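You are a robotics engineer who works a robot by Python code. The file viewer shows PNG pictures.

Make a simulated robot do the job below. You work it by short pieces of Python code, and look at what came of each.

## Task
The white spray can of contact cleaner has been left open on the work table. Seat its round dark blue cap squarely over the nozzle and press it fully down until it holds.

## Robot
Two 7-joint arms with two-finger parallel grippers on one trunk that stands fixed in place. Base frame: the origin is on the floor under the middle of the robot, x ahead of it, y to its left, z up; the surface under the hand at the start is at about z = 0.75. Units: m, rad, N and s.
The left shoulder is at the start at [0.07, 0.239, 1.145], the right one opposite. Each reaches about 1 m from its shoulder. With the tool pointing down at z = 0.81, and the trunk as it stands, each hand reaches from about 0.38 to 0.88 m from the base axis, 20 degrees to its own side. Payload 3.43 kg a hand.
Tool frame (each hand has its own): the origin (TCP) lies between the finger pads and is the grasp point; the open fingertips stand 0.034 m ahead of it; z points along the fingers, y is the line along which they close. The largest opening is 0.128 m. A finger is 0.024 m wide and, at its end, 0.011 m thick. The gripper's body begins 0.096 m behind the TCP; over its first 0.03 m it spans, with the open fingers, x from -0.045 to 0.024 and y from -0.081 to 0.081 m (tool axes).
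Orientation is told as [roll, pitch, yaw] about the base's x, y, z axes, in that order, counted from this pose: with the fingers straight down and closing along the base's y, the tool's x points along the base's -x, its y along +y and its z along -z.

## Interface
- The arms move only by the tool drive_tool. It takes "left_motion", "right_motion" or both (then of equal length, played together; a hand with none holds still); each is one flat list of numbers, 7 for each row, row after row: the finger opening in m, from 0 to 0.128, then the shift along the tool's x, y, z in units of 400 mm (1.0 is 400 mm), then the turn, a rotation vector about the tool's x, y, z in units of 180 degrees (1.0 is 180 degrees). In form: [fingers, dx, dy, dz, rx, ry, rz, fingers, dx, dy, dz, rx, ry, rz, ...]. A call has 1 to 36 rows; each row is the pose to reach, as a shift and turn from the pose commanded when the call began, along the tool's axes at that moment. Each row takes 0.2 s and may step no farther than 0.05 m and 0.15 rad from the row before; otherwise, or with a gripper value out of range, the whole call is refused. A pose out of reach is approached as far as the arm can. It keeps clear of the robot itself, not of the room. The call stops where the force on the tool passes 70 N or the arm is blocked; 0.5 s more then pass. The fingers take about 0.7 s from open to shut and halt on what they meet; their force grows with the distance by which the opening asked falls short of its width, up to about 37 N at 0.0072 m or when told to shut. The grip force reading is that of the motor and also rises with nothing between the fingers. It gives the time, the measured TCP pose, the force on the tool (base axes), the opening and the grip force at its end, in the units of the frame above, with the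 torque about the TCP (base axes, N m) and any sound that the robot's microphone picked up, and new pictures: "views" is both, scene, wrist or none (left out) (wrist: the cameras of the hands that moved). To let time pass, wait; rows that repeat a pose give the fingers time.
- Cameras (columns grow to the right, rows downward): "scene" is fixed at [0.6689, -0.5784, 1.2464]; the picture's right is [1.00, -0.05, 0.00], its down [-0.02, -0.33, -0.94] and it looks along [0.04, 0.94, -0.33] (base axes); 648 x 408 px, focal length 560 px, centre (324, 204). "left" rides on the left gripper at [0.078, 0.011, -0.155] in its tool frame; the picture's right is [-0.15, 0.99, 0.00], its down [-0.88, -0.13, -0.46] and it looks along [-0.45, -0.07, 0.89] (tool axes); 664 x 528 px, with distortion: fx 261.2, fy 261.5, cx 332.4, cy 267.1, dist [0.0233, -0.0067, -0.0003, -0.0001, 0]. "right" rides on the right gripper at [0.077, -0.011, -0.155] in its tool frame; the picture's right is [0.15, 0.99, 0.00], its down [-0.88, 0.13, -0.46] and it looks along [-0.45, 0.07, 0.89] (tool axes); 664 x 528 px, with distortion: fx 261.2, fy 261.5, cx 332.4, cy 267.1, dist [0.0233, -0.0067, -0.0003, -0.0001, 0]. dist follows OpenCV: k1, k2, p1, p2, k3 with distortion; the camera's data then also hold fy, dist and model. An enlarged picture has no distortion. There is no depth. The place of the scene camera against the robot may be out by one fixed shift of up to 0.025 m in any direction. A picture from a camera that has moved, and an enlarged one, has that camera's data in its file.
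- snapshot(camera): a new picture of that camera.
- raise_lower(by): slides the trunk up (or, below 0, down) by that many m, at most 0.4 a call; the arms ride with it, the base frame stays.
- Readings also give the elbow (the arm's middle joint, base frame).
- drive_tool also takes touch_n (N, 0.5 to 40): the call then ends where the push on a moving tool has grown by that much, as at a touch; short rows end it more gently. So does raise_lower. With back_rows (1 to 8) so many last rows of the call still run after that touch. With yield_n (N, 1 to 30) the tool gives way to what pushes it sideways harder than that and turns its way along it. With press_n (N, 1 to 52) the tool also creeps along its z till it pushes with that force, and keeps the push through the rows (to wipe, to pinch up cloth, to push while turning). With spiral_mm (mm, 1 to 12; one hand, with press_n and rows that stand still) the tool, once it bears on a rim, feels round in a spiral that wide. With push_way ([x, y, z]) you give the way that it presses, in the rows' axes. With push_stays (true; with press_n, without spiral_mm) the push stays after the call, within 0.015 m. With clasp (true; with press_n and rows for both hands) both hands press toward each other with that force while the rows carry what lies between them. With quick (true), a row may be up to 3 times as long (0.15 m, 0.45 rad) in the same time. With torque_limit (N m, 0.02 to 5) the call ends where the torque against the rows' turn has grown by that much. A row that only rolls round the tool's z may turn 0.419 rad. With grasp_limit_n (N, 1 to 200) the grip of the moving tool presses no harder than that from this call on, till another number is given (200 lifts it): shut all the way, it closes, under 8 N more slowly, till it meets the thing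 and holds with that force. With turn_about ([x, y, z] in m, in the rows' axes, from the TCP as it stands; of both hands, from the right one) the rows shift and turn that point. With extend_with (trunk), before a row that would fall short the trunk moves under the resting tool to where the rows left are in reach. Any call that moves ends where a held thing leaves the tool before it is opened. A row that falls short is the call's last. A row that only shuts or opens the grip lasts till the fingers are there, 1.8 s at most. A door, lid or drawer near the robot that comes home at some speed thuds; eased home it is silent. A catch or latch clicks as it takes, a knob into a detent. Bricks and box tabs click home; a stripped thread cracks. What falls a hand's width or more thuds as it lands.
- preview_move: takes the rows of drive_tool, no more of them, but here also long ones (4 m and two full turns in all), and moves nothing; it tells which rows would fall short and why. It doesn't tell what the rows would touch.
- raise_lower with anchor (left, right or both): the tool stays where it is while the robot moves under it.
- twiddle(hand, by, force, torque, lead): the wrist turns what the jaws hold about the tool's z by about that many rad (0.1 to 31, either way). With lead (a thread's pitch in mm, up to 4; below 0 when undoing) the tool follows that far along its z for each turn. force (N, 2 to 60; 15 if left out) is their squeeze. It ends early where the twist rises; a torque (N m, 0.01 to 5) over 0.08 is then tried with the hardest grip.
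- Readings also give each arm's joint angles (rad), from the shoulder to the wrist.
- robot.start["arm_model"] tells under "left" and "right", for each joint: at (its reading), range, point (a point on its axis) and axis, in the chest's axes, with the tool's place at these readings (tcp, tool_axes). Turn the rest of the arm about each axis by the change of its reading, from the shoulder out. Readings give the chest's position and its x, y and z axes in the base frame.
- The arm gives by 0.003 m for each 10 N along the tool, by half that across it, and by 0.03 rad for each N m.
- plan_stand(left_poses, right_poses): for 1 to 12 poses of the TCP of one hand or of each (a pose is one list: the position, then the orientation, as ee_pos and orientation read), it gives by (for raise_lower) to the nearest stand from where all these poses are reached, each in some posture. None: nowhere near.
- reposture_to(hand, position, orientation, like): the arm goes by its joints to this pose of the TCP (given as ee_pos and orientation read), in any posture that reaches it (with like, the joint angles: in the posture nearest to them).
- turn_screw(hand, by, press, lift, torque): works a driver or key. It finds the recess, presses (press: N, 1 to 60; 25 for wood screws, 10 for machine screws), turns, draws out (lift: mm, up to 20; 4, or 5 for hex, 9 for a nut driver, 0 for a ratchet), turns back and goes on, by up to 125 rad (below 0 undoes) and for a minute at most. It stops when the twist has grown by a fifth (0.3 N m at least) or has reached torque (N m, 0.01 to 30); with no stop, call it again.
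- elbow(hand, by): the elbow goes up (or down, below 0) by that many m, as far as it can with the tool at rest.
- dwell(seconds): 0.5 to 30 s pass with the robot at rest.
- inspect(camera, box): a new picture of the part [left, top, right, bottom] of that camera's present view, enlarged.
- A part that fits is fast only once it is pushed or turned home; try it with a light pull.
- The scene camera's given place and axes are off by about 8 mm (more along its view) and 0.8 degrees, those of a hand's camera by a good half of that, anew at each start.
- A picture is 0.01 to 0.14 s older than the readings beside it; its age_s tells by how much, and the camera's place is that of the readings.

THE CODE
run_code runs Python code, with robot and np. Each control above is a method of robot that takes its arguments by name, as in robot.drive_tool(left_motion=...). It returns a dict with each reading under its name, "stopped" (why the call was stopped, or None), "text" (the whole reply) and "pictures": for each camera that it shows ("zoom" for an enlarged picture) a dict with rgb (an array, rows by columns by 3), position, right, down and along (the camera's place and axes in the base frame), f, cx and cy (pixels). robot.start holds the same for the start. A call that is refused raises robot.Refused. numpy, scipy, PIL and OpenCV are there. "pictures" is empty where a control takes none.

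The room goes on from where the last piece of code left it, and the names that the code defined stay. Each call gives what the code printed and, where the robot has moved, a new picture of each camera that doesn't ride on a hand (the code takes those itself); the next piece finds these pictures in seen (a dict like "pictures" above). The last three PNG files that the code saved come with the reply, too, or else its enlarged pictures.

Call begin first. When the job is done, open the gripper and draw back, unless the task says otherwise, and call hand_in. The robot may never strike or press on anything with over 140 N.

Request:
begin()

```text
The code runs in /workdir/runs/start0.
clock: 0.0
left_ee_pos: [0.5812, 0.4299, 1.1476]
left_orientation: [-0.002, 0.002, -0.002]
left_wrist_force: [-0.5, -0.3, 0.2]
left_torque: [0.0, -0.02, 0.0]
left_grip_width: 0.1278
left_finger_force: 0.1
left_joint angles: [1.911, 0.995, -1.407, 1.567, -1.372, 2.012, -2.51]
left_elbow: [0.3133, 0.5798, 1.2373]
right_ee_pos: [0.6773, -0.1495, 1.0933]
right_orientation: [-0.002, 0.001, -0.001]
right_wrist_force: [0.0, -0.3, -0.2]
right_torque: [0.01, 0.02, -0.03]
right_grip_width: 0.1281
right_finger_force: 0.0
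right_joint angles: [1.649, 0.412, -1.164, 1.372, 1.552, -2.012, 0.969]
right_elbow: [0.4746, -0.3838, 1.1924]
trunk travel left (down, up): [-0.625, 0.315]
chest position: [0.0064, 0.0009, 1.1439]
chest axes: [[1.0, -0.0002, -0.0045], [0.0002, 1.0, -0.0011], [0.0045, 0.0011, 1.0]]
at 0 s; pictures: scene
```

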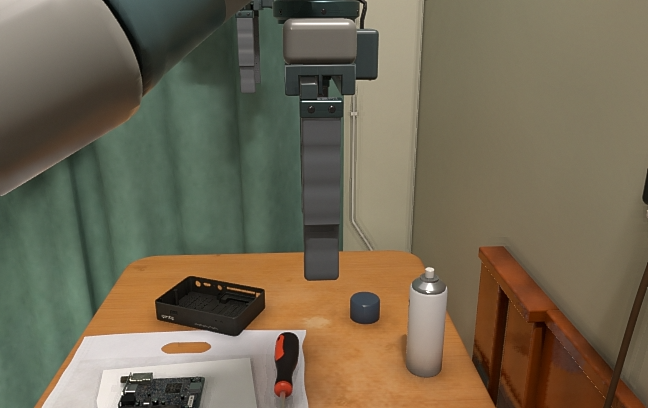

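```python
from PIL import Image
import numpy as np
def save(p,name,scale=1):
    im=Image.fromarray(p['rgb'])
    if scale!=1: im=im.resize((int(im.width*scale),int(im.height*scale)),Image.LANCZOS)
    im.save(name)
def cam(p): return {k:(np.round(v,4).tolist() if k!='model' else v) for k,v in p.items() if k!='rgb' and not isinstance(v,str)}
print(robot.start.keys())
L=robot.snapshot(camera='left')['pictures']['left']
R=robot.snapshot(camera='right')['pictures']['right']
Z=robot.inspect(camera='scene',box=[320,250,480,390])['pictures']['zoom']
S=robot.start['pictures']['scene']
for n,p in [('L',L),('R',R),('Z',Z)]:
    save(p,n+'.png'); print(n,cam(p),p['rgb'].shape)
print(cam(S))
print(robot.start['arm_model'])
```

```text
dict_keys(['stopped', 'text', 'clock', 'left_ee_pos', 'left_orientation', 'left_wrist_force', 'left_torque', 'left_grip_width', 'left_finger_force', 'left_joint angles', 'left_elbow', 'right_ee_pos', 'right_orientation', 'right_wrist_force', 'right_torque', 'right_grip_width', 'right_finger_force', 'right_joint angles', 'right_elbow', 'trunk travel left (down, up)', 'chest position', 'chest axes', 'pictures', 'arm_model'])
L {'position': [0.5044, 0.4419, 1.3017], 'right': [0.1463, 0.9892, -0.001], 'down': [0.8816, -0.1299, 0.4538], 'along': [0.4488, -0.0672, -0.8911], 'f': 261.2, 'cx': 332.4, 'cy': 267.1, 'fy': 261.5, 'dist': [0.0233, -0.0067, -0.0003, -0.0001, 0.0], 'age_s': 0.077} (528, 664, 3)
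R {'position': [0.5977, -0.1606, 1.2506], 'right': [-0.147, 0.9892, -0.0026], 'down': [0.8815, 0.1321, 0.4534], 'along': [0.4489, 0.0643, -0.8913], 'f': 261.2, 'cx': 332.4, 'cy': 267.1, 'fy': 261.5, 'dist': [0.0233, -0.0067, -0.0003, -0.0001, 0.0], 'age_s': 0.097} (528, 664, 3)
Z {'position': [0.6689, -0.5784, 1.2464], 'right': [0.9989, -0.0469, 0.0], 'down': [-0.0156, -0.3321, -0.9431], 'along': [0.0442, 0.9421, -0.3325], 'f': 1633.4, 'cx': 102.5, 'cy': -134.1, 'age_s': 0.102} (408, 648, 3)
{'position': [0.6689, -0.5784, 1.2464], 'right': [0.9989, -0.0469, 0.0], 'down': [-0.0156, -0.3321, -0.9431], 'along': [0.0442, 0.9421, -0.3325], 'f': 560.5, 'cx': 324.0, 'cy': 204.0, 'age_s': 0.08}
{'left': {'at': [1.91026, 0.99554, -1.40743, 1.56731, -1.37253, 2.01219, -2.50961], 'range': [[-1.15192, 2.96706], [-0.40143, 2.56563], [-2.56563, 2.56563], [0.03491, 2.51327], [-2.86234, 2.86234], [-2.00713, 2.00713], [-3.00197, 3.00197]], 'point': [[0.0649, 0.1621, 0.0008], [0.0649, 0.2382, 0.0009], [0.1307, 0.346, 0.0246], [0.308, 0.58, 0.094], [0.4028, 0.5499, 0.1465], [0.5691, 0.4276, 0.2455], [0.5695, 0.4277, 0.1905]], 'axis': [[0.0, -1.0, -0.0011], [-0.3372, -0.001, 0.9414], [-0.5122, -0.8388, -0.1844], [0.4612, -0.0876, -0.8829], [-0.7263, 0.5344, -0.4324], [0.5906, 0.807, 0.0054], [-0.0078, -0.001, 1.0]], 'slides': [False, False, False, False, False, False, False], 'tcp': [0.5709, 0.4278, 0.0095], 'tool_axes': [[-1.0, -0.0001, -0.0078], [-0.0001, 1.0, 0.001], [0.0078, 0.001, -1.0]]}, 'right': {'at': [1.64934, 0.41225, -1.16361, 1.37131, 1.5523, -2.01306, 0.96883], 'range': [[-1.15192, 2.96706], [-0.40143, 2.56563], [-2.56563, 2.56563], [0.03491, 2.51327], [-2.86234, 2.86234], [-2.00713, 2.00713], [-3.00197, 3.00197]], 'point': [[0.0649, -0.1645, 0.0005], [0.0649, -0.2407, 0.0004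], [0.1822, -0.2922, 0.0101], [0.4669, -0.3849, 0.0467], [0.5487, -0.3229, 0.093], [0.665, -0.1524, 0.192], [0.6655, -0.1524, 0.137]], 'axis': [[0.0, -1.0, -0.0011], [0.083, 0.0011, -0.9966], [0.9131, -0.4007, 0.0756], [-0.2343, -0.3638, 0.9015], [0.5081, 0.7448, 0.4326], [0.8244, -0.566, 0.0063], [0.0081, 0.0007, -1.0]], 'slides': [False, False, False, False, False, False, False], 'tcp': [0.6669, -0.1523, -0.044], 'tool_axes': [[-1.0, -0.0003, -0.0081], [-0.0003, 1.0, 0.0007], [0.0081, 0.0007, -1.0]]}}
at 1 s; pictures: L.png, R.png, Z.png
```

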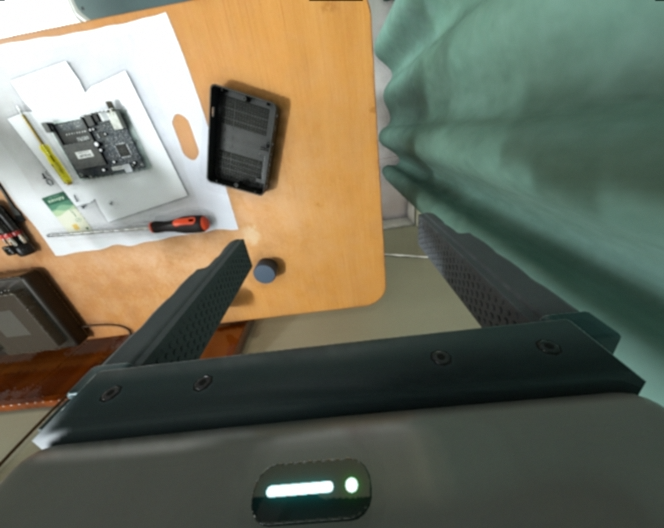

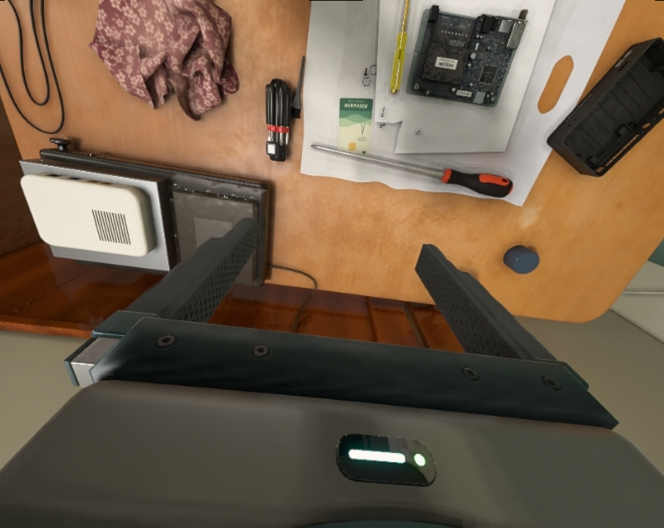

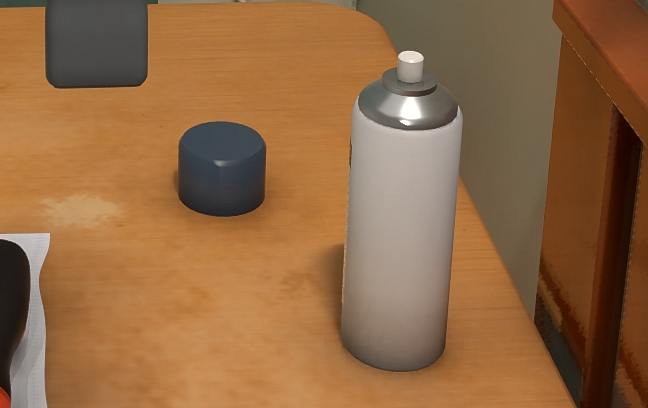

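```python
import cv2
from scipy.spatial.transform import Rotation as Rot
def ray(p,u,v):
    if 'dist' in p and p.get('dist') is not None:
        K=np.array([[p['f'],0,p['cx']],[0,p.get('fy',p['f']),p['cy']],[0,0,1]])
        x,y=cv2.undistortPoints(np.array([[[u,v]]],float),K,np.array(p['dist']))[0,0]
    else:
        x=(u-p['cx'])/p['f']; y=(v-p['cy'])/p['f']
    d=np.array(p['along'])+x*np.array(p['right'])+y*np.array(p['down'])
    return np.array(p['position']),d/np.linalg.norm(d)
def onz(p,u,v,z):
    o,d=ray(p,u,v); return o+d*(z-o[2])/d[2]
def proj(p,X):
    X=np.atleast_2d(X)-np.array(p['position'])
    c=np.stack([X@np.array(p['right']),X@np.array(p['down']),X@np.array(p['along'])],1)
    if 'dist' in p and p.get('dist') is not None:
        K=np.array([[p['f'],0,p['cx']],[0,p.get('fy',p['f']),p['cy']],[0,0,1]])
        return cv2.projectPoints(c,np.zeros(3),np.zeros(3),K,np.array(p['dist']))[0][:,0]
    return np.stack([p['cx']+p['f']*c[:,0]/c[:,2],p['cy']+p['f']*c[:,1]/c[:,2]],1)
def tri(rs):
    A=np.zeros((3,3));b=np.zeros(3)
    for o,d in rs:
        M=np.eye(3)-np.outer(d,d);A+=M;b+=M@o
    X=np.linalg.solve(A,b)
    return X,[np.linalg.norm(np.cross(X-o,d)) for o,d in rs]
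print('cap top',tri([ray(Z,222,141),ray(L,264,273),ray(R,524,261)]))
print('cap bottom',onz(Z,222,194,0.75))
print('can bottom',onz(Z,394,339,0.75))
b=onz(Z,394,339,0.75)
for h in [0.16,0.17,0.18,0.19,0.2,0.21]: print(h,proj(Z,b+[0,0,h]))
print(np.linalg.norm(b-Z['position'])*105/1633, np.linalg.norm(onz(Z,222,194,0.75)-Z['position'])*87/1633)
```

```text
cap top (array([0.76738929, 0.24684495, 0.78127508]), [np.float64(0.010286243917932805), np.float64(0.007752355767863677), np.float64(0.0027440231384935573)])
cap bottom [0.77746077 0.25089278 0.75      ]
can bottom [0.84752987 0.10804874 0.75      ]
0.16 [[414.15257358  50.24731018]]
0.17 [[415.51046694  30.8643706 ]]
0.18 [[416.88024496  11.31178606]]
0.19 [[418.26206436  -8.4126804 ]]
0.2 [[419.65608462 -28.31130525]]
0.21 [[421.06246805 -48.38640533]]
0.05566710387952378 0.05181570365773711
at 1 s; pictures: none, as the robot has not moved
```

```python
R0=np.diag([-1.,1,-1])
def Rof(o): return Rot.from_euler('xyz',o).as_matrix()@R0
def eul(Rm): return Rot.from_matrix(Rm@R0.T).as_euler('xyz')
st=dict(robot.start)
grip={'left':0.128,'right':0.128}
def upd(r):
    for k,v in r.items():
        if k not in('pictures','text'): st[k]=v
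    return r
def pose(h): return np.array(st[h+'_ee_pos']),Rof(st[h+'_orientation'])
def rows_to(h,pos,ori=None,g=None,step=0.03,astep=0.1,hold=1,n=None):
    p,Rm=pose(h)
    Rt=Rm if ori is None else Rof(ori)
    d=Rm.T@(np.array(pos)-p); rv=Rot.from_matrix(Rm.T@Rt).as_rotvec()
    if n is None: n=max(1,int(np.ceil(max(np.linalg.norm(d)/step,np.linalg.norm(rv)/astep))))
    g=grip[h] if g is None else g
    rows=[]
    for i in list(range(1,n+1))+[n]*hold:
        s=i/n; rows+= [g]+list(d*s/0.4)+list(rv*s/np.pi)
    return [float(x) for x in rows]
def show(h):
    print(h,'pos',np.round(st[h+'_ee_pos'],4),'ori',np.round(st[h+'_orientation'],3),'F',st[h+'_wrist_force'],'T',st[h+'_torque'],'w',st[h+'_grip_width'],'gf',st[h+'_finger_force'],'stopped',st['stopped'])
def move(h,pos,ori=None,g=None,step=0.03,astep=0.1,hold=1,n=None,**kw):
    rows=rows_to(h,pos,ori,g,step,astep,hold,n)
    r=upd(robot.drive_tool(**{h+'_motion':rows},**kw))
    if g is not None: grip[h]=g
    show(h); return r
def snap(c): return robot.snapshot(camera=c)['pictures'][c]
def zoom(c,box): return robot.inspect(camera=c,box=[int(round(x)) for x in box])['pictures']['zoom']
print(robot.plan_stand(left_poses=[[0.77,0.248,0.79,0,0,0],[0.848,0.108,0.90,0,0,0],[0.848,0.108,0.98,0,0,0]])['text'])
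print(robot.preview_move(left_motion=rows_to('left',[0.848,0.108,0.98],[0,0,0]))['text'])
r=move('left',[0.70,0.22,1.0],[0,0,0])
print(r['text'])
L1=snap('left'); save(L1,'L.png',1.5)
```

```text
by: None
left hand would fall short: row 15, 16, 17 (row 15: the arm is stretched; short by 0.008 m and 0.0 rad; no clear posture reaches the last pose from here; it does with the tool turned by [0.0, -0.524, 0.0] rad about the base axes; with extend_with the robot looks for a place from which the rows are in reach)
left pos [0.6983 0.2188 1.0022] ori [-0.001 -0.002  0.   ] F [0.0, -0.2, 0.7] T [-0.01, 0.01, 0.01] w 0.1278 gf 0.0 stopped None
clock: 4.1
left_ee_pos: [0.6983, 0.2188, 1.0022]
left_orientation: [-0.001, -0.002, 0.0]
left_wrist_force: [0.0, -0.2, 0.7]
left_torque: [-0.01, 0.01, 0.01]
left_grip_width: 0.1278
left_finger_force: 0.0
left_joint angles: [1.791, 0.569, -1.691, 1.401, -1.393, 1.597, -2.318]
left_elbow: [0.4432, 0.4439, 1.2251]
right_ee_pos: [0.6775, -0.1508, 1.0939]
right_orientation: [-0.002, 0.002, -0.001]
right_wrist_force: [0.0, 0.3, 0.0]
right_torque: [-0.01, 0.01, 0.01]
right_grip_width: 0.1281
right_finger_force: 0.0
right_joint angles: [1.648, 0.412, -1.164, 1.374, 1.552, -2.012, 0.97]
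right_elbow: [0.4746, -0.3838, 1.1924]
left joints allow a turn about the tool's z of: [0.698, -5.411]
trunk travel left (down, up): [-0.625, 0.315]
chest position: [0.0062, 0.0001, 1.1463]
chest axes: [[1.0, 0.0, -0.005], [0.0, 1.0, -0.0003], [0.005, 0.0003, 1.0]]
at 4 s; pictures: scene, L.png
```

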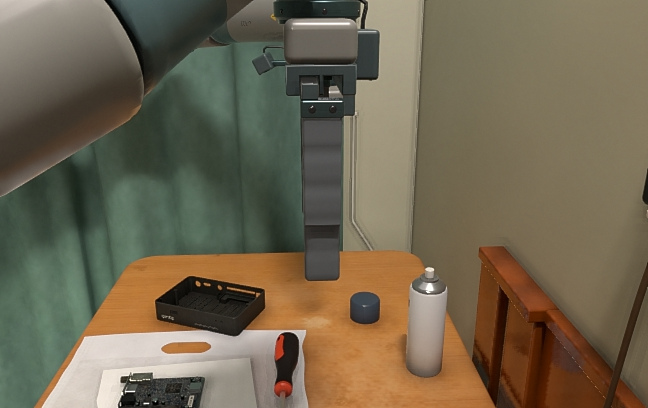

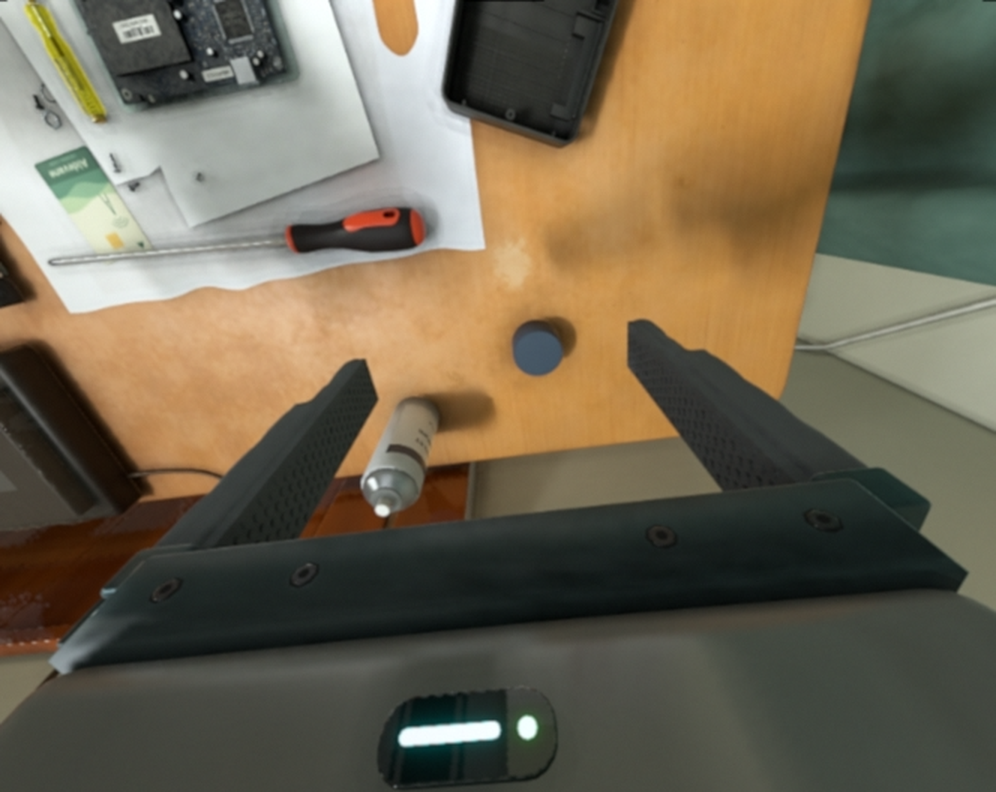

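```python
PITCH=-np.radians(16)
print(robot.preview_move(left_motion=rows_to('left',[0.842,0.108,0.98],[0,PITCH,0]))['text'])
print(robot.preview_move(left_motion=rows_to('left',[0.842,0.108,0.90],[0,PITCH,0]))['text'])
Za=zoom('left',[220,200,400,350]); save(Za,'Za.png')
r=move('left',[0.745,0.20,0.96],[0,PITCH,0],hold=2)
L2=snap('left'); save(L2,'L.png',1.5)
Zs=zoom('scene',[375,250,483,318]); save(Zs,'Zs.png',1.5)
print(cam(Za),cam(Zs))
```

```text
every row is in reach
every row is in reach
left pos [0.747  0.1999 0.9588] ori [ 0.003 -0.277  0.004] F [0.8, -0.6, 0.1] T [0.03, 0.02, 0.0] w 0.1278 gf 0.1 stopped None
{'position': [0.6216, 0.2294, 1.1569], 'right': [0.1472, 0.9891, -0.0006], 'down': [0.88, -0.1307, 0.4565], 'along': [0.4514, -0.0677, -0.8898], 'f': 914.6, 'cx': 409.6, 'cy': 234.1, 'age_s': 0.074} {'position': [0.6689, -0.5784, 1.2464], 'right': [0.9989, -0.0469, 0.0], 'down': [-0.0156, -0.3321, -0.9431], 'along': [0.0442, 0.9421, -0.3325], 'f': 3362.9, 'cx': -306.0, 'cy': -276.0, 'age_s': 0.084}
at 5 s; pictures: scene, Za.png, L.png, Zs.png
```

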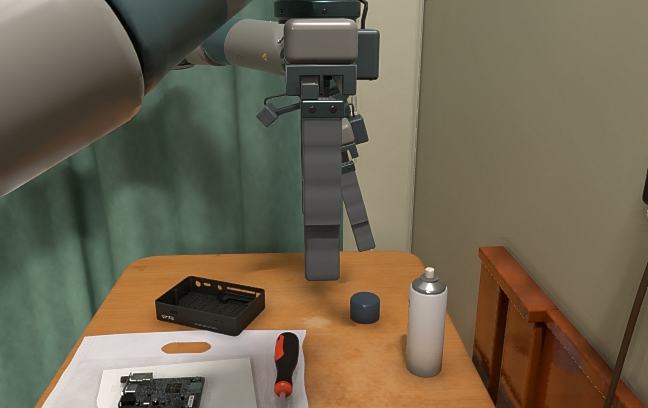

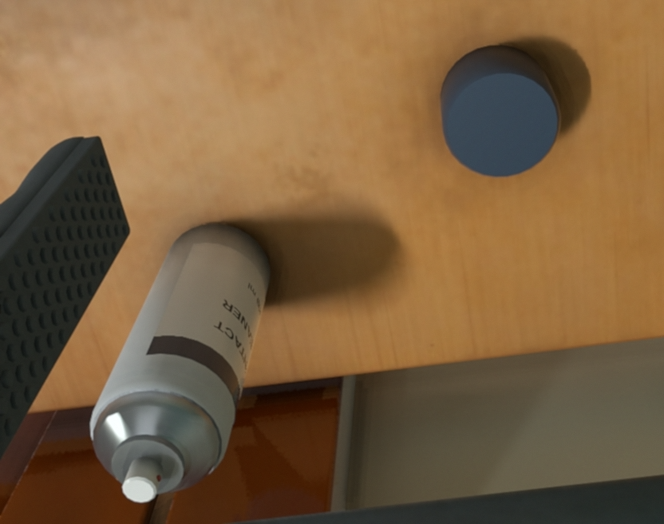

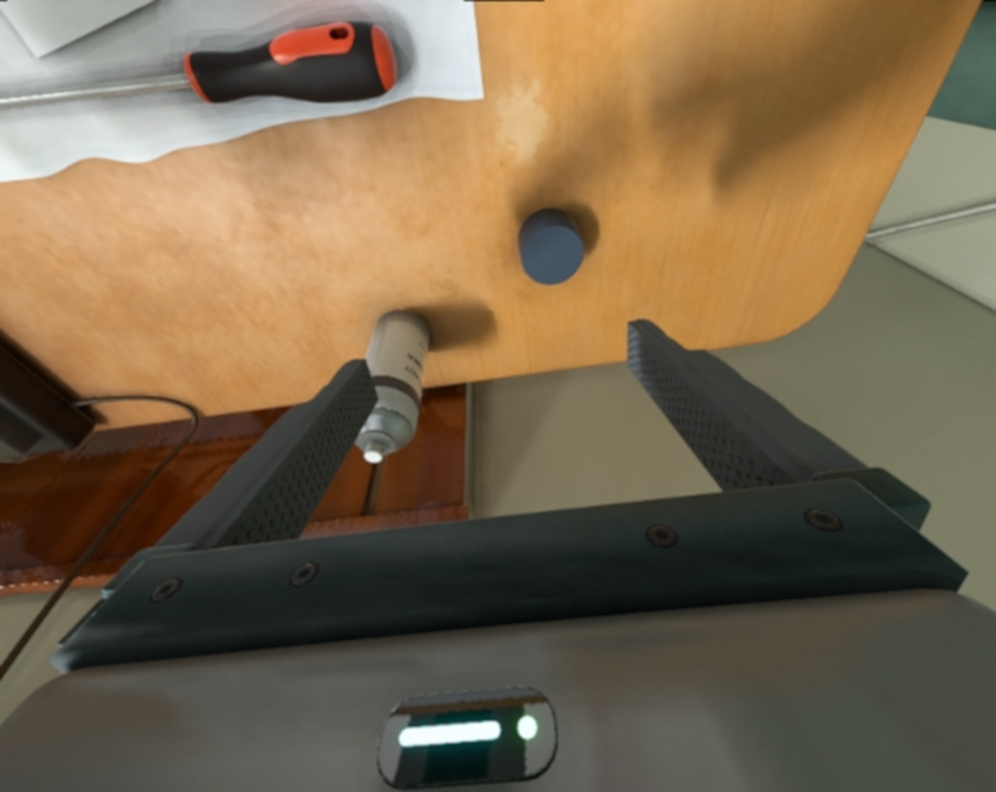

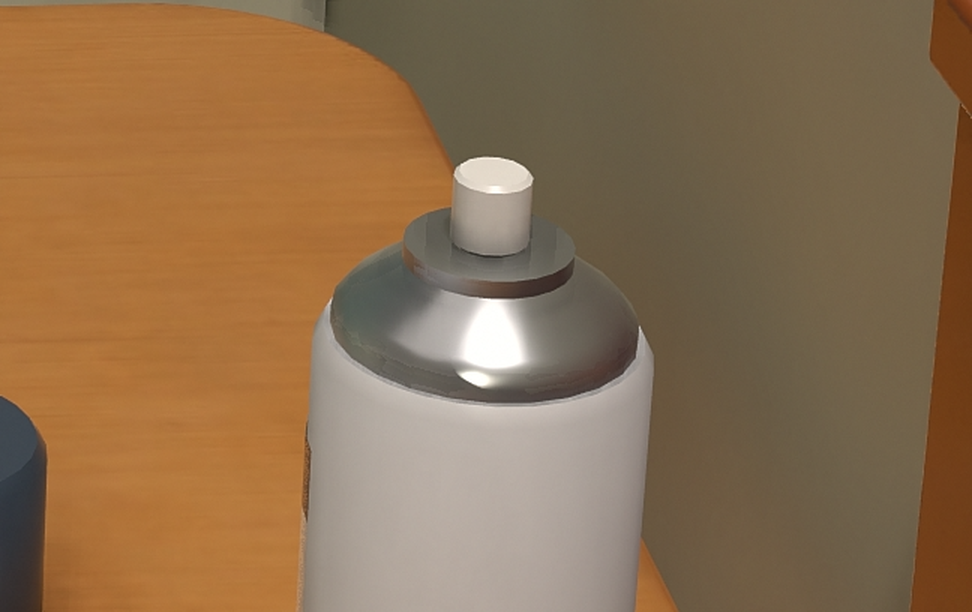

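```python
CAP=np.array([0.770,0.247,0.783]); NOZ=np.array([0.845,0.108,0.91])
views=[]
def zat(c,full,X,w=111):
    u,v=proj(full,X)[0]; H,W=full['rgb'].shape[:2]; h=w*H/W
    l=np.clip(u-w/2,0,W-w); t=np.clip(v-h/2,0,H-h)
    return zoom(c,[l,t,l+w,t+h])
def grab(h='left'):
    f=snap(h); v=dict(full=f,pose=pose(h),cap=zat(h,f,CAP),noz=zat(h,f,NOZ-[0,0,0.015])); views.append(v); return v
def sheet(ims,name,cols=2,s=1):
    h,w=ims[0].shape[:2]; rows=(len(ims)+cols-1)//cols
    A=np.zeros((h*rows,w*cols,3),np.uint8)
    for i,im in enumerate(ims): A[i//cols*h:i//cols*h+im.shape[0],i%cols*w:i%cols*w+im.shape[1]]=im
    Image.fromarray(A).resize((int(A.shape[1]*s),int(A.shape[0]*s))).save(name)
grab()
for p,o in [([0.75,0.19,1.0],[0,PITCH,0]),([0.82,0.15,1.0],[0,PITCH,0]),([0.79,0.16,1.0],[0,PITCH,-0.8]),([0.77,0.16,1.0],[0,PITCH*0.6,0.45])]:
    t=robot.preview_move(left_motion=rows_to('left',p,o))['text']; print(t)
    if 'every row' in t:
        move('left',p,o,hold=3); grab()
sheet([v['full']['rgb'] for v in views],'a.png',3,0.8)
sheet([v['cap']['rgb'] for v in views],'b.png',3,0.7)
sheet([v['noz']['rgb'] for v in views],'c.png',3,0.7)
```

```text
every row is in reach
left pos [0.748  0.1919 1.0034] ori [-0.002 -0.277 -0.006] F [0.1, 0.0, -0.3] T [-0.01, 0.0, 0.01] w 0.1278 gf 0.1 stopped None
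every row is in reach
left pos [0.8221 0.1495 0.9964] ori [-0.004 -0.284  0.005] F [0.2, -1.1, -0.1] T [-0.01, -0.02, 0.03] w 0.1278 gf 0.1 stopped None
left hand would fall short: row 8, 9, 10 (row 8: joint 7 at its end (1 is at the shoulder); short by 0.005 m and 0.122 rad; another posture of the arm reaches the last pose; with extend_with the robot looks for a place from which the rows are in reach)
every row is in reach
left pos [0.7688 0.1613 1.0015] ori [ 0.009 -0.169  0.449] F [-0.1, 0.1, -0.5] T [0.03, 0.04, -0.03] w 0.1278 gf 0.1 stopped None
at 9 s; pictures: scene, a.png, b.png, c.png
```

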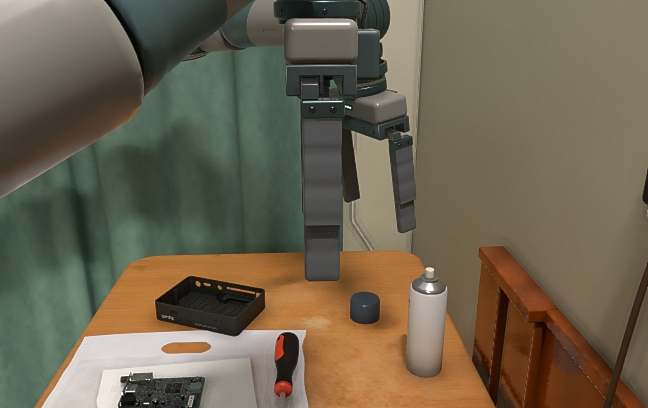

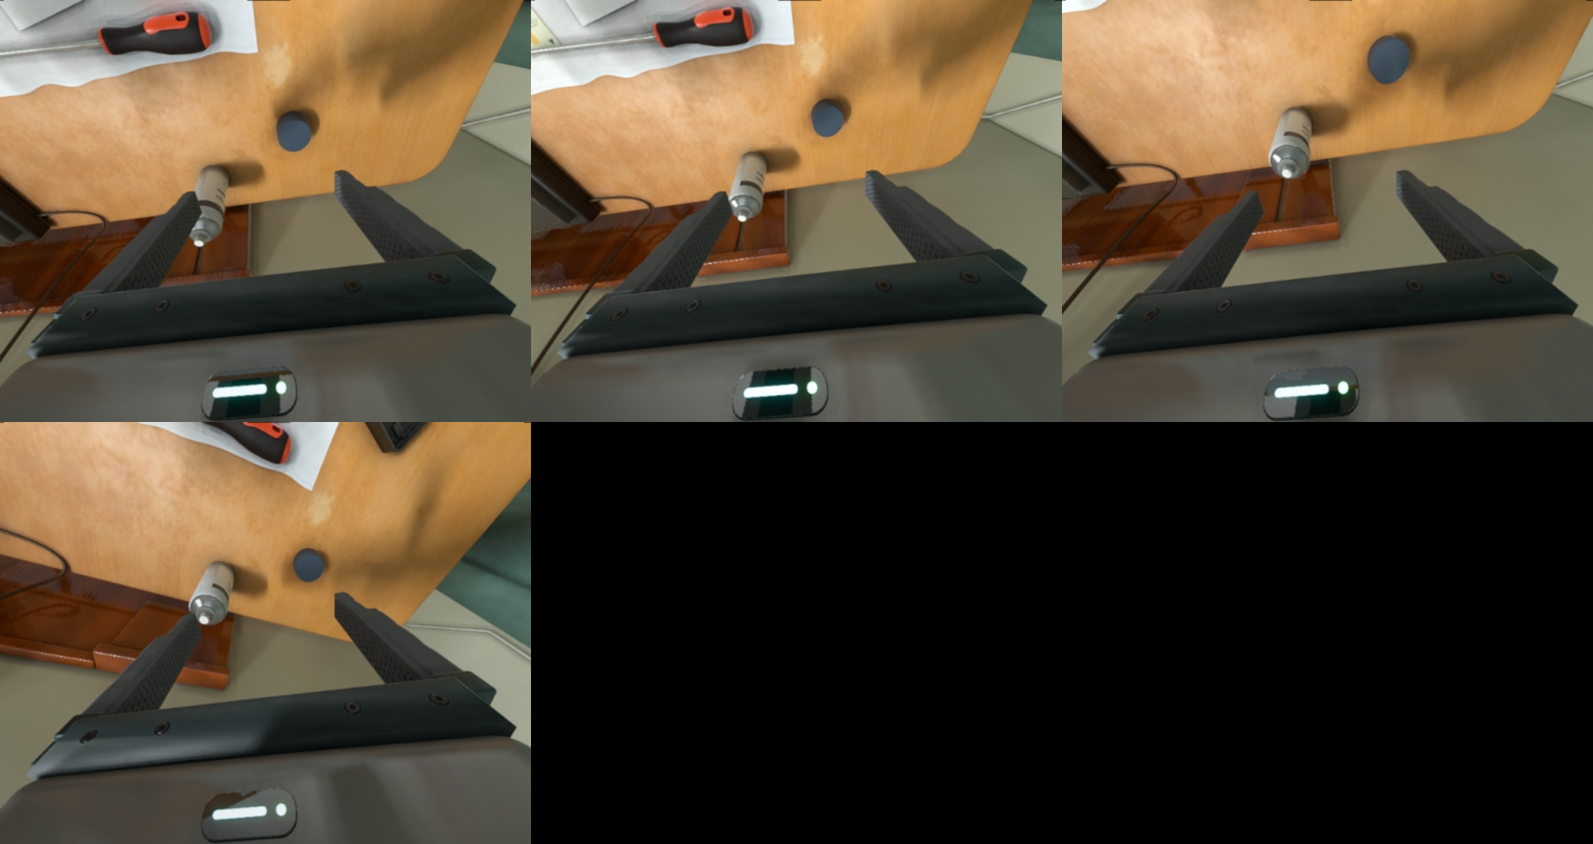

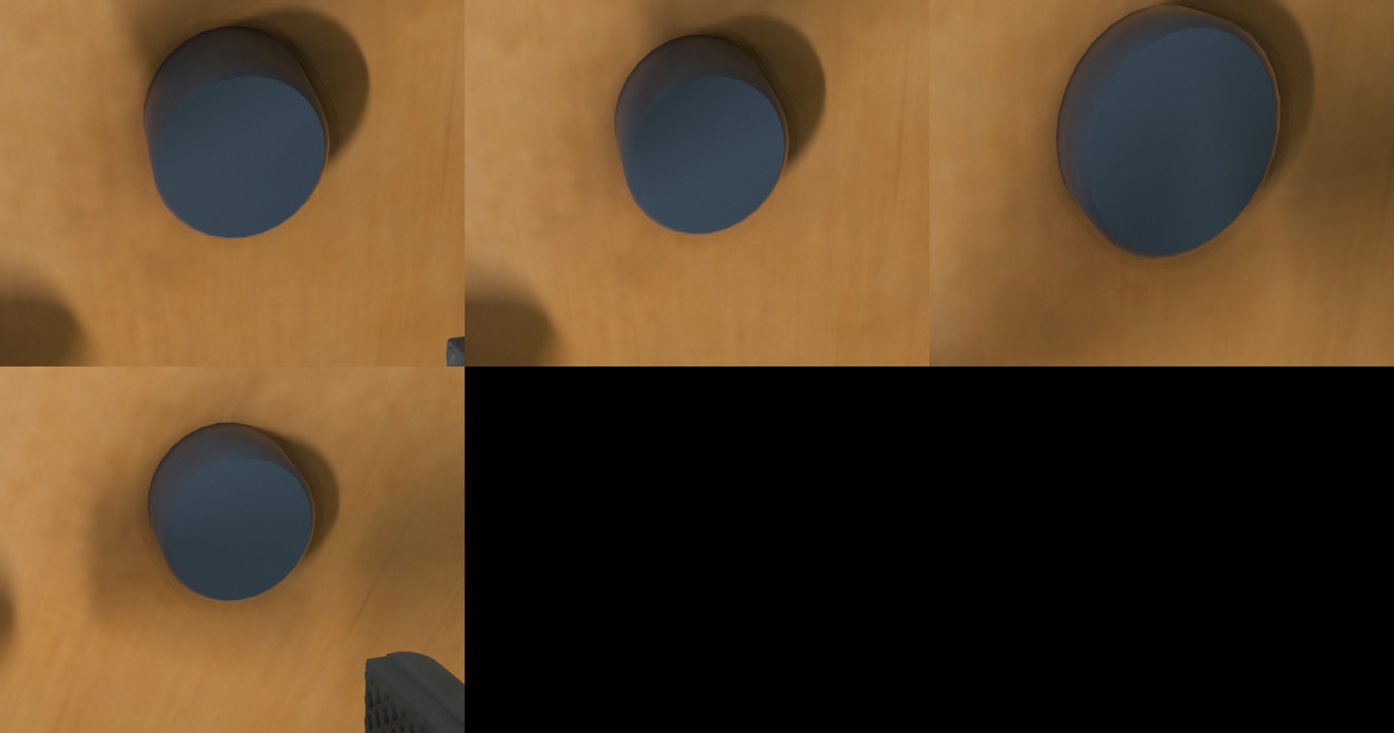

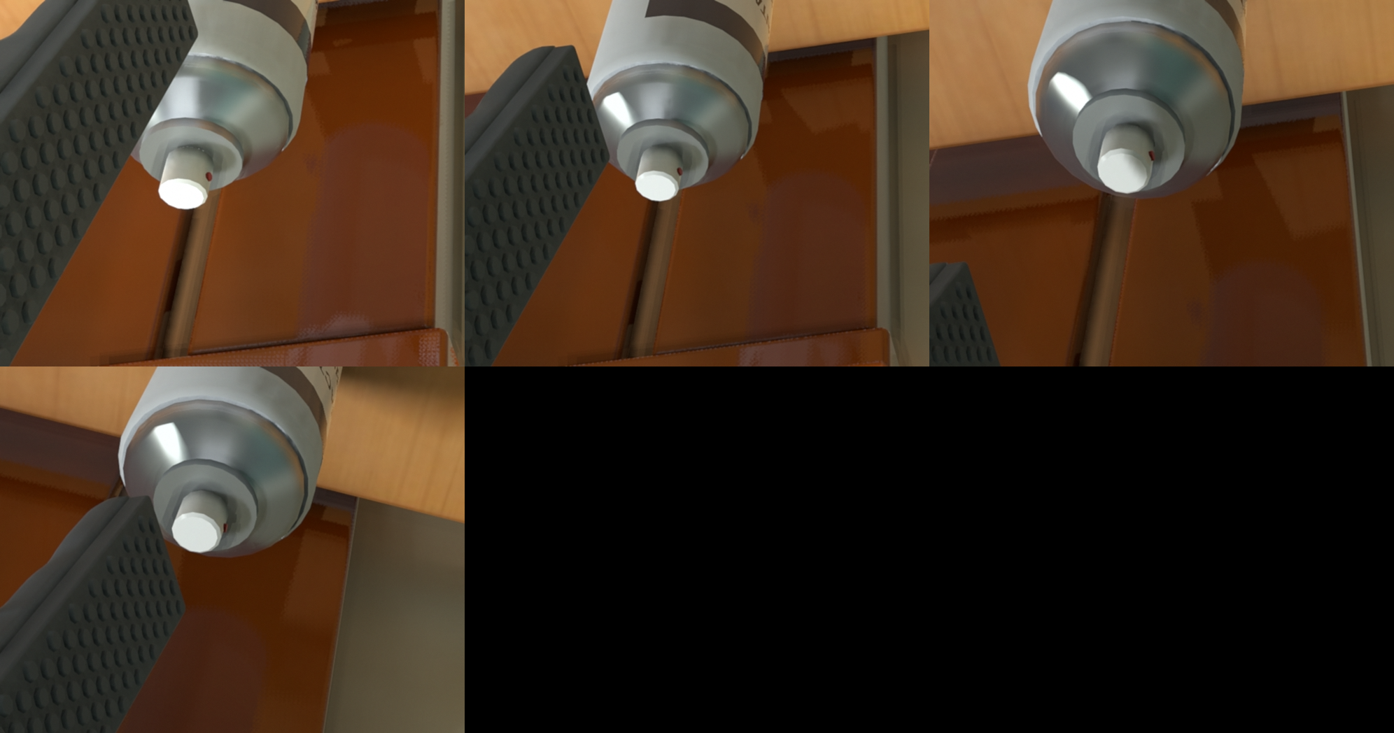

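```python
from scipy.optimize import least_squares
s=0.7
nz=[(183/s,194/s),(657/s-664,185/s),(1123/s-1328,171/s),(195/s,532/s-524)]
print(views[0]['noz']['rgb'].shape)
rs=[ray(v['noz'],*q) for v,q in zip(views,nz)]+[ray(Za,139,489)]
print('noz',tri(rs))
print('noz+scene',tri(rs+[ray(Zs,493.5/1.5,174/1.5)]))
# cap silhouettes
def capmask(im):
    im=im.astype(int); m=((im[...,0]-im[...,2])<22).astype(np.uint8)
    m=cv2.morphologyEx(m,cv2.MORPH_OPEN,np.ones((5,5),np.uint8))
    n,lab,stt,cen=cv2.connectedComponentsWithStats(m)
    k=1+np.argmax(stt[1:,4]); return (lab==k).astype(np.uint8)
TH=np.linspace(0,2*np.pi,120,endpoint=False)
def circ(c,r): return np.array(c)+np.stack([r*np.cos(TH),r*np.sin(TH),0*TH],1)
ANG=np.linspace(0,2*np.pi,36,endpoint=False); DIRS=np.stack([np.cos(ANG),np.sin(ANG)])
def supp(m):
    c=max(cv2.findContours(m,cv2.RETR_EXTERNAL,cv2.CHAIN_APPROX_NONE)[0],key=len)[:,0].astype(float)
    return (c@DIRS).max(0)+0.5
obs=[(v['cap'],supp(capmask(v['cap']['rgb']))) for v in views]
def capmodel(x):
    cx,cy,z0,z1,r=x[:5]
    return np.vstack([circ([cx,cy,z0],r),circ([cx,cy,z1-0.004],r),circ([cx,cy,z1],r-0.002)])
def res(x): return np.concatenate([(proj(p,capmodel(x))@DIRS).max(0)-sp for p,sp in obs])
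f=least_squares(res,[0.77,0.247,0.75,0.785,0.025],x_scale=0.001); print(f.x,np.std(f.fun))
print(np.round(f.fun.reshape(len(obs),-1)[:,::3],1))
```

```text
(524, 664, 3)
noz (array([0.83534065, 0.10024043, 0.90528577]), [np.float64(0.0002639416279976462), np.float64(0.0012563330627128652), np.float64(0.0018187915117937352), np.float64(0.0015191792636717921), np.float64(0.00184127537922219)])
noz+scene (array([0.83747483, 0.10002976, 0.90538567]), [np.float64(0.0012917654275325027), np.float64(0.00251566649145011), np.float64(0.003177354902541342), np.float64(0.0022483966357990785), np.float64(0.0015487802098377238), np.float64(0.00853943162614512)])
[0.76393818 0.25026469 0.74347225 0.78311213 0.0249913 ] 5.597169879404761
[[  5.1   0.9  -1.7  -3.4  -4.2  -6.    2.1  -1.4   1.7   2.9   2.3   3.2]
 [ -1.1  -0.8   0.3   2.6   2.7   0.6   5.5   0.   -1.4  -3.6  -5.2  -5.7]
 [ -7.7  -5.4  -0.1   5.2   3.9   9.3   6.3   3.5   9.1   2.4 -10.9  -8.2]
 [ 11.2   9.3   6.1   3.   -2.3  -9.2  -9.4  -9.8  -6.9  -0.9  11.8   6.3]]
at 9 s; pictures: none, as the robot has not moved
```

```python
def Rc(p): return np.stack([p['right'],p['down'],p['along']],1)
for v in views:
    p,Rm=v['pose']; print(np.round(Rm.T@(np.array(v['full']['position'])-p),4), np.round(Rm.T@np.array(v['full']['along']),4),np.round(Rm.T@np.array(v['full']['right']),4), np.round(np.array(v['noz']['position'])-v['full']['position'],4), v['noz']['f'])
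r=robot.dwell(seconds=0.5); upd(r); show('left')
def corr(p,h):
    q=dict(p); R_=Rc(p); q['position']=np.array(p['position'])+R_@h[:3]
    R2=R_@Rot.from_rotvec(h[3:6]).as_matrix(); q['right'],q['down'],q['along']=R2.T
    return q
nobs=[(v['noz'],q) for v,q in zip(views,nz)]+[(Za,(139,489))]
obs2=obs+[(Za,None)]
m=capmask(Za['rgb'][:200,400:]); M=np.zeros(Za['rgb'].shape[:2],np.uint8); M[:200,400:]=m
obs2[-1]=(Za,supp(M))
def res(x):
    h=x[8:14]
    a=np.concatenate([((proj(corr(p,h),capmodel(x))@DIRS).max(0)-sp)/p['f']*1500/4 for p,sp in obs2])
    b=np.concatenate([(proj(corr(p,h),x[5:8])[0]-q)/p['f']*1500 for p,q in nobs])
    return np.concatenate([a,b,h[:3]/0.004*2,h[3:]/0.008*2])
f=least_squares(res,[0.77,0.247,0.75,0.785,0.025,*NOZ,0,0,0,0,0,0],x_scale=0.001); print(np.round(f.x,4),np.std(f.fun))
print(np.round(f.fun[:36*len(obs2)].reshape(len(obs2),-1)[:,::3]*4,1)); print(np.round(f.fun[36*len(obs2):],1))
```

```text
[ 0.0783  0.0126 -0.1557] [-0.4511 -0.0681  0.8899] [-0.1469  0.9891  0.0012] [0. 0. 0.] 1558.4
[ 0.0773  0.0116 -0.1544] [-0.451  -0.065   0.8901] [-0.1451  0.9894 -0.0013] [0. 0. 0.] 1540.2
[ 0.0782  0.0118 -0.1553] [-0.451  -0.0656  0.8901] [-0.1466  0.9892 -0.0014] [0. 0. 0.] 1559.8
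[ 0.0786  0.0103 -0.155 ] [-0.452  -0.0662  0.8895] [-1.447e-01  9.894e-01  1.000e-04] [0. 0. 0.] 1557.0
left pos [0.7689 0.1614 1.0016] ori [ 0.009 -0.169  0.449] F [0.2, -0.6, -0.3] T [-0.03, -0.03, -0.01] w 0.1278 gf 0.1 stopped None
[ 7.699e-01  2.474e-01  7.452e-01  7.838e-01  2.470e-02  8.404e-01
  1.019e-01  9.062e-01 -6.000e-04  2.700e-03  7.500e-03 -3.500e-03
  3.400e-03 -1.190e-02] 0.7236245820146147
[[ 2.6 -0.  -1.2 -1.6 -1.5 -3.   3.2 -1.4  0.2  0.4 -0.3  1.2]
 [-1.6 -0.9  0.4  2.7  2.9  1.   4.6 -0.9 -2.4 -4.3 -5.4 -5.8]
 [ 0.  -0.4  1.   2.5 -1.6  1.3 -1.3 -1.8  7.6  5.8 -4.   0.1]
 [ 0.3 -0.6 -0.4  1.5  1.7 -0.4  0.2 -0.6 -0.7  0.6  8.1 -2.4]
 [ 1.3  1.3  0.4  1.2 -1.1 -2.3 -1.2 -1.5  0.1  5.4 -0.9  1.7]]
[-1.2 -0.8 -1.8  1.2  1.5  0.1 -0.   0.6  1.1 -1.  -0.3  1.3  3.8 -0.9
  0.9 -3. ]
at 10 s; pictures: scene
```

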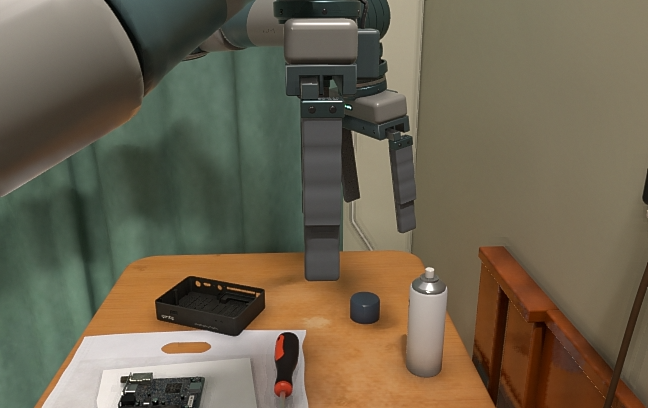

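```python
H=f.x[8:14].copy()
def tool2base(ps,X): return ps[0]+np.atleast_2d(X)@ps[1].T
v=views[1]
tips=np.array([[0.012,-0.064,0.034],[-0.012,-0.064,0.034],[0.012,0.064,0.034],[-0.012,0.064,0.034]])
print(proj(v['full'],tool2base(v['pose'],tips))*1.5); print(proj(corr(v['full'],H),tool2base(v['pose'],tips))*1.5)
move('left',[0.755,0.248,0.96],[0,PITCH,0],hold=2)
grab()
move('left',[0.762,0.248,0.85],[0,PITCH,0],g=0.085,hold=3)
Lf=snap('left'); Lc=zat('left',Lf,CAP-[0,0,0.01],200); Sc=zoom('scene',[310,230,450,340]); pc=pose('left')
save(Lf,'a.png'); save(Lc,'b.png'); save(Sc,'c.png',1.5)
```

```text
[[371.12836101 364.55458927]
 [384.1191708  405.44142177]
 [622.52818383 329.27715483]
 [622.57780717 373.727819  ]]
[[366.32984907 354.74949875]
 [379.58524233 397.73546208]
 [628.36182313 320.93498903]
 [627.44635212 367.56352689]]
left pos [0.7552 0.2449 0.9569] ori [-0.004 -0.277  0.001] F [-0.3, -0.6, 0.4] T [-0.03, 0.01, -0.02] w 0.1278 gf 0.2 stopped None
left pos [0.762  0.2477 0.8502] ori [-0.001 -0.281  0.001] F [-0.5, 1.0, 0.1] T [-0.01, 0.02, 0.0] w 0.0853 gf 0.1 stopped None
at 13 s; pictures: scene, a.png, b.png, c.png
```

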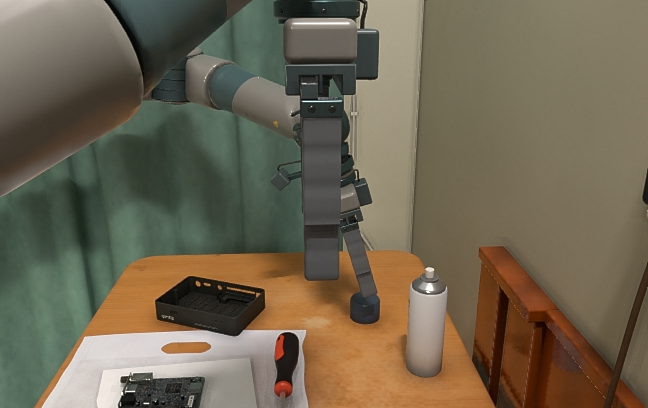

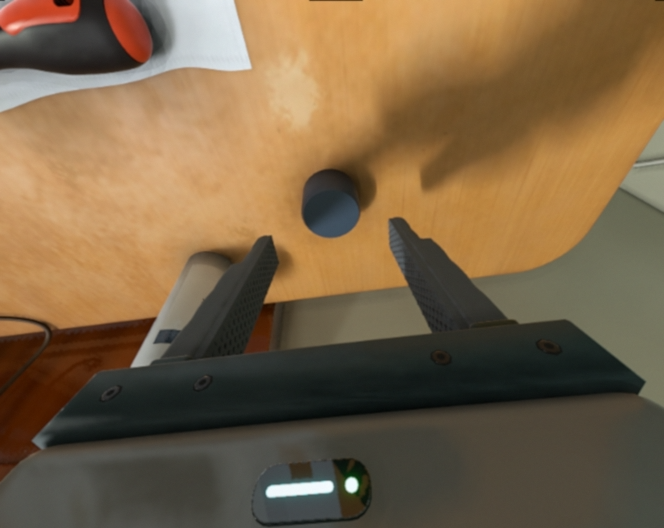

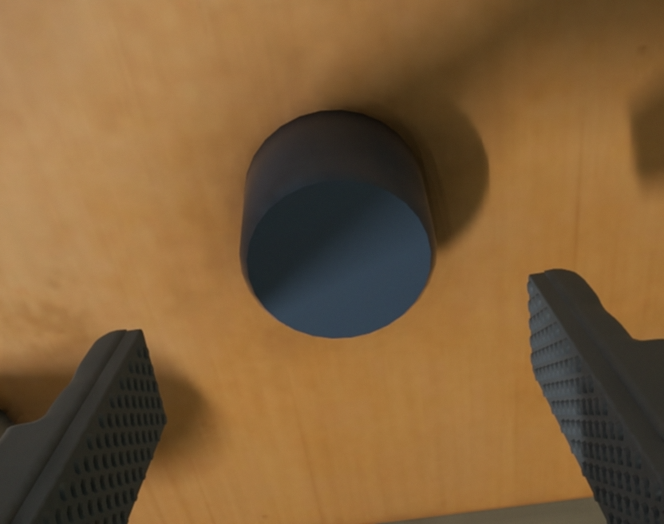

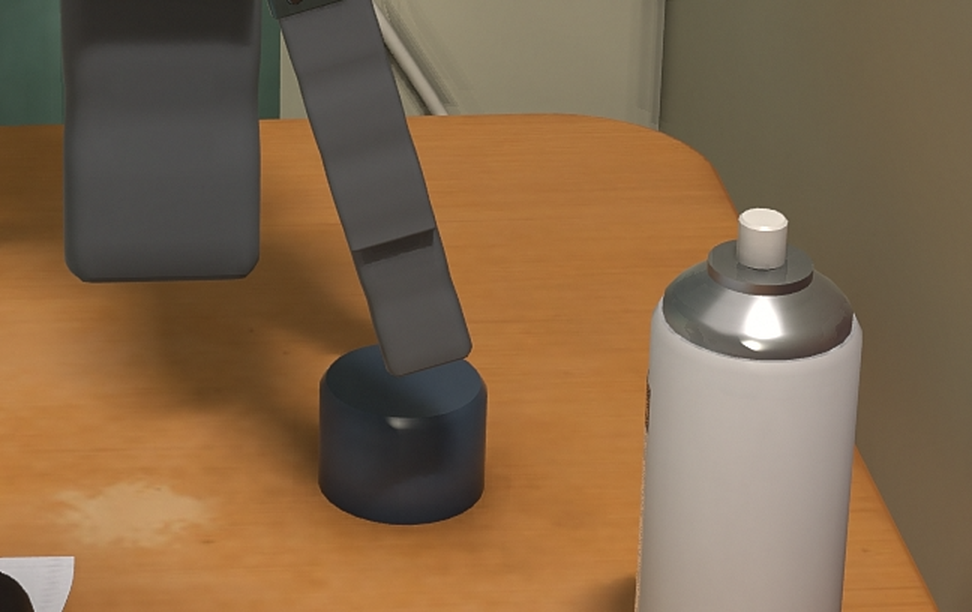

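```python
def blobmask(im,seed,thr=22):
    im=im.astype(int); m=((im[...,0]-im[...,2])<thr).astype(np.uint8)
    m=cv2.morphologyEx(m,cv2.MORPH_OPEN,np.ones((5,5),np.uint8))
    n,lab=cv2.connectedComponents(m); return (lab==lab[seed[1],seed[0]]).astype(np.uint8)
obs3=obs2+[(views[4]['cap'],supp(capmask(views[4]['cap']['rgb']))),(Lc,supp(blobmask(Lc['rgb'],(340,250))))]
camT=np.mean([v['pose'][1].T@(np.array(v['full']['position'])-v['pose'][0]) for v in views],0)
camR=Rot.from_matrix([v['pose'][1].T@Rc(v['full']) for v in views]).mean().as_matrix()
print(camT,camR.T)
def intool(p):
    q=dict(p); q['position']=camT; q['right'],q['down'],q['along']=camR.T; return q
fobs=[(intool(Lc),[0,-0.0426,0.034],(153.5,375.5)),(intool(Lc),[0,0.0426,0.034],(530,320)),(intool(Za),[0,-0.064,0.034],(114.5,184.5))]
vidx={0:0,1:1,2:2,3:3,4:4}
def res(x):
    h=x[8:14]; pv=x[14:].reshape(-1,3)
    def C(p,i): 
        q=corr(p,h); q['position']=q['position']+pv[i]; return q
    a=np.concatenate([((proj(C(p,i),capmodel(x))@DIRS).max(0)-sp)/p['f']*1500/6 for i,(p,sp) in enumerate(obs3)])
    b=np.concatenate([(proj(C(p,i),x[5:8])[0]-q)/p['f']*1500/1.5 for i,(p,q) in enumerate(nobs)])
    c=np.concatenate([(proj(corr(p,h),X)[0]-q)/3 for p,X,q in fobs])
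    return np.concatenate([a,b,c,h[:3]/0.004,h[3:]/0.008,pv.ravel()/0.0008])
f=least_squares(res,[0.77,0.247,0.75,0.785,0.025,*NOZ,0,0,0,0,0,0]+[0]*3*len(obs3),x_scale=0.001); print(np.round(f.x,4).tolist(),np.std(f.fun))
print(np.round(f.fun[36*len(obs3):],1))
cov=np.linalg.inv(f.jac.T@f.jac); print(np.round(np.sqrt(np.diag(cov))[:14],4))
H=f.x[8:14].copy(); CAPX=f.x[:5].copy(); NOZ=f.x[5:8].copy()
print('scene proj of tip',proj(Sc,tool2base(pc,[0,-0.05,0.034]))*1.5,'cap top',proj(Sc,[CAPX[0],CAPX[1],CAPX[3]])*1.5,'noz',proj(Sc,NOZ)*1.5)
```

```text
[ 0.078079    0.01184916 -0.15503177] [[-1.46400861e-01  9.89225318e-01  2.39477251e-04]
 [-8.80372513e-01 -1.30180732e-01 -4.56067117e-01]
 [-4.51121964e-01 -6.69794478e-02  8.89945351e-01]]
[0.7707, 0.2488, 0.7456, 0.7836, 0.0247, 0.8402, 0.1027, 0.9055, 0.0004, 0.0027, 0.0085, -0.0032, 0.0019, -0.0054, -0.0003, 0.0002, 0.0002, 0.0004, -0.0004, -0.0001, -0.0004, -0.0002, -0.0003, 0.0002, -0.0, 0.0001, 0.0001, 0.0009, 0.0001, 0.0003, -0.0003, 0.0002, -0.0004, -0.0001, -0.0001] 0.39124777737550076
[-0.5 -0.1 -0.3 -0.3  0.7  0.3  0.   0.1 -0.  -0.1  0.5 -0.6 -0.7  1.4
  0.3 -0.7  0.1  0.7  2.1 -0.4  0.2 -0.7 -0.4  0.3  0.2  0.5 -0.5 -0.2
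 -0.5 -0.3 -0.3  0.3 -0.   0.2  0.1  1.1  0.1  0.4 -0.4  0.2 -0.5 -0.2
 -0.2]
[0.0012 0.0008 0.0023 0.002  0.0002 0.0014 0.0008 0.0017 0.0009 0.0008
 0.0013 0.0036 0.0041 0.0038]
scene proj of tip [[408.98292594 370.53740293]] cap top [[383.64105713 388.02068293]] noz [[743.56382607 234.30878597]]
at 13 s; pictures: none, as the robot has not moved
```

```python
move('left',[0.7638,0.2488,0.794],[0,PITCH,0],step=0.01,hold=2,touch_n=5)
Lf=snap('left'); Lc2=zat('left',Lf,CAP-[0,0,0.01],200); Sc2=zoom('scene',[310,265,418,333]); pc2=pose('left')
save(Lc2,'b.png'); save(Sc2,'c.png',1.5)
```

```text
left pos [0.7633 0.2511 0.7947] ori [ 0.    -0.281  0.001] F [-0.3, -0.8, 0.2] T [0.02, 0.02, -0.02] w 0.0853 gf 0.1 stopped None
at 16 s; pictures: scene, b.png, c.png
```

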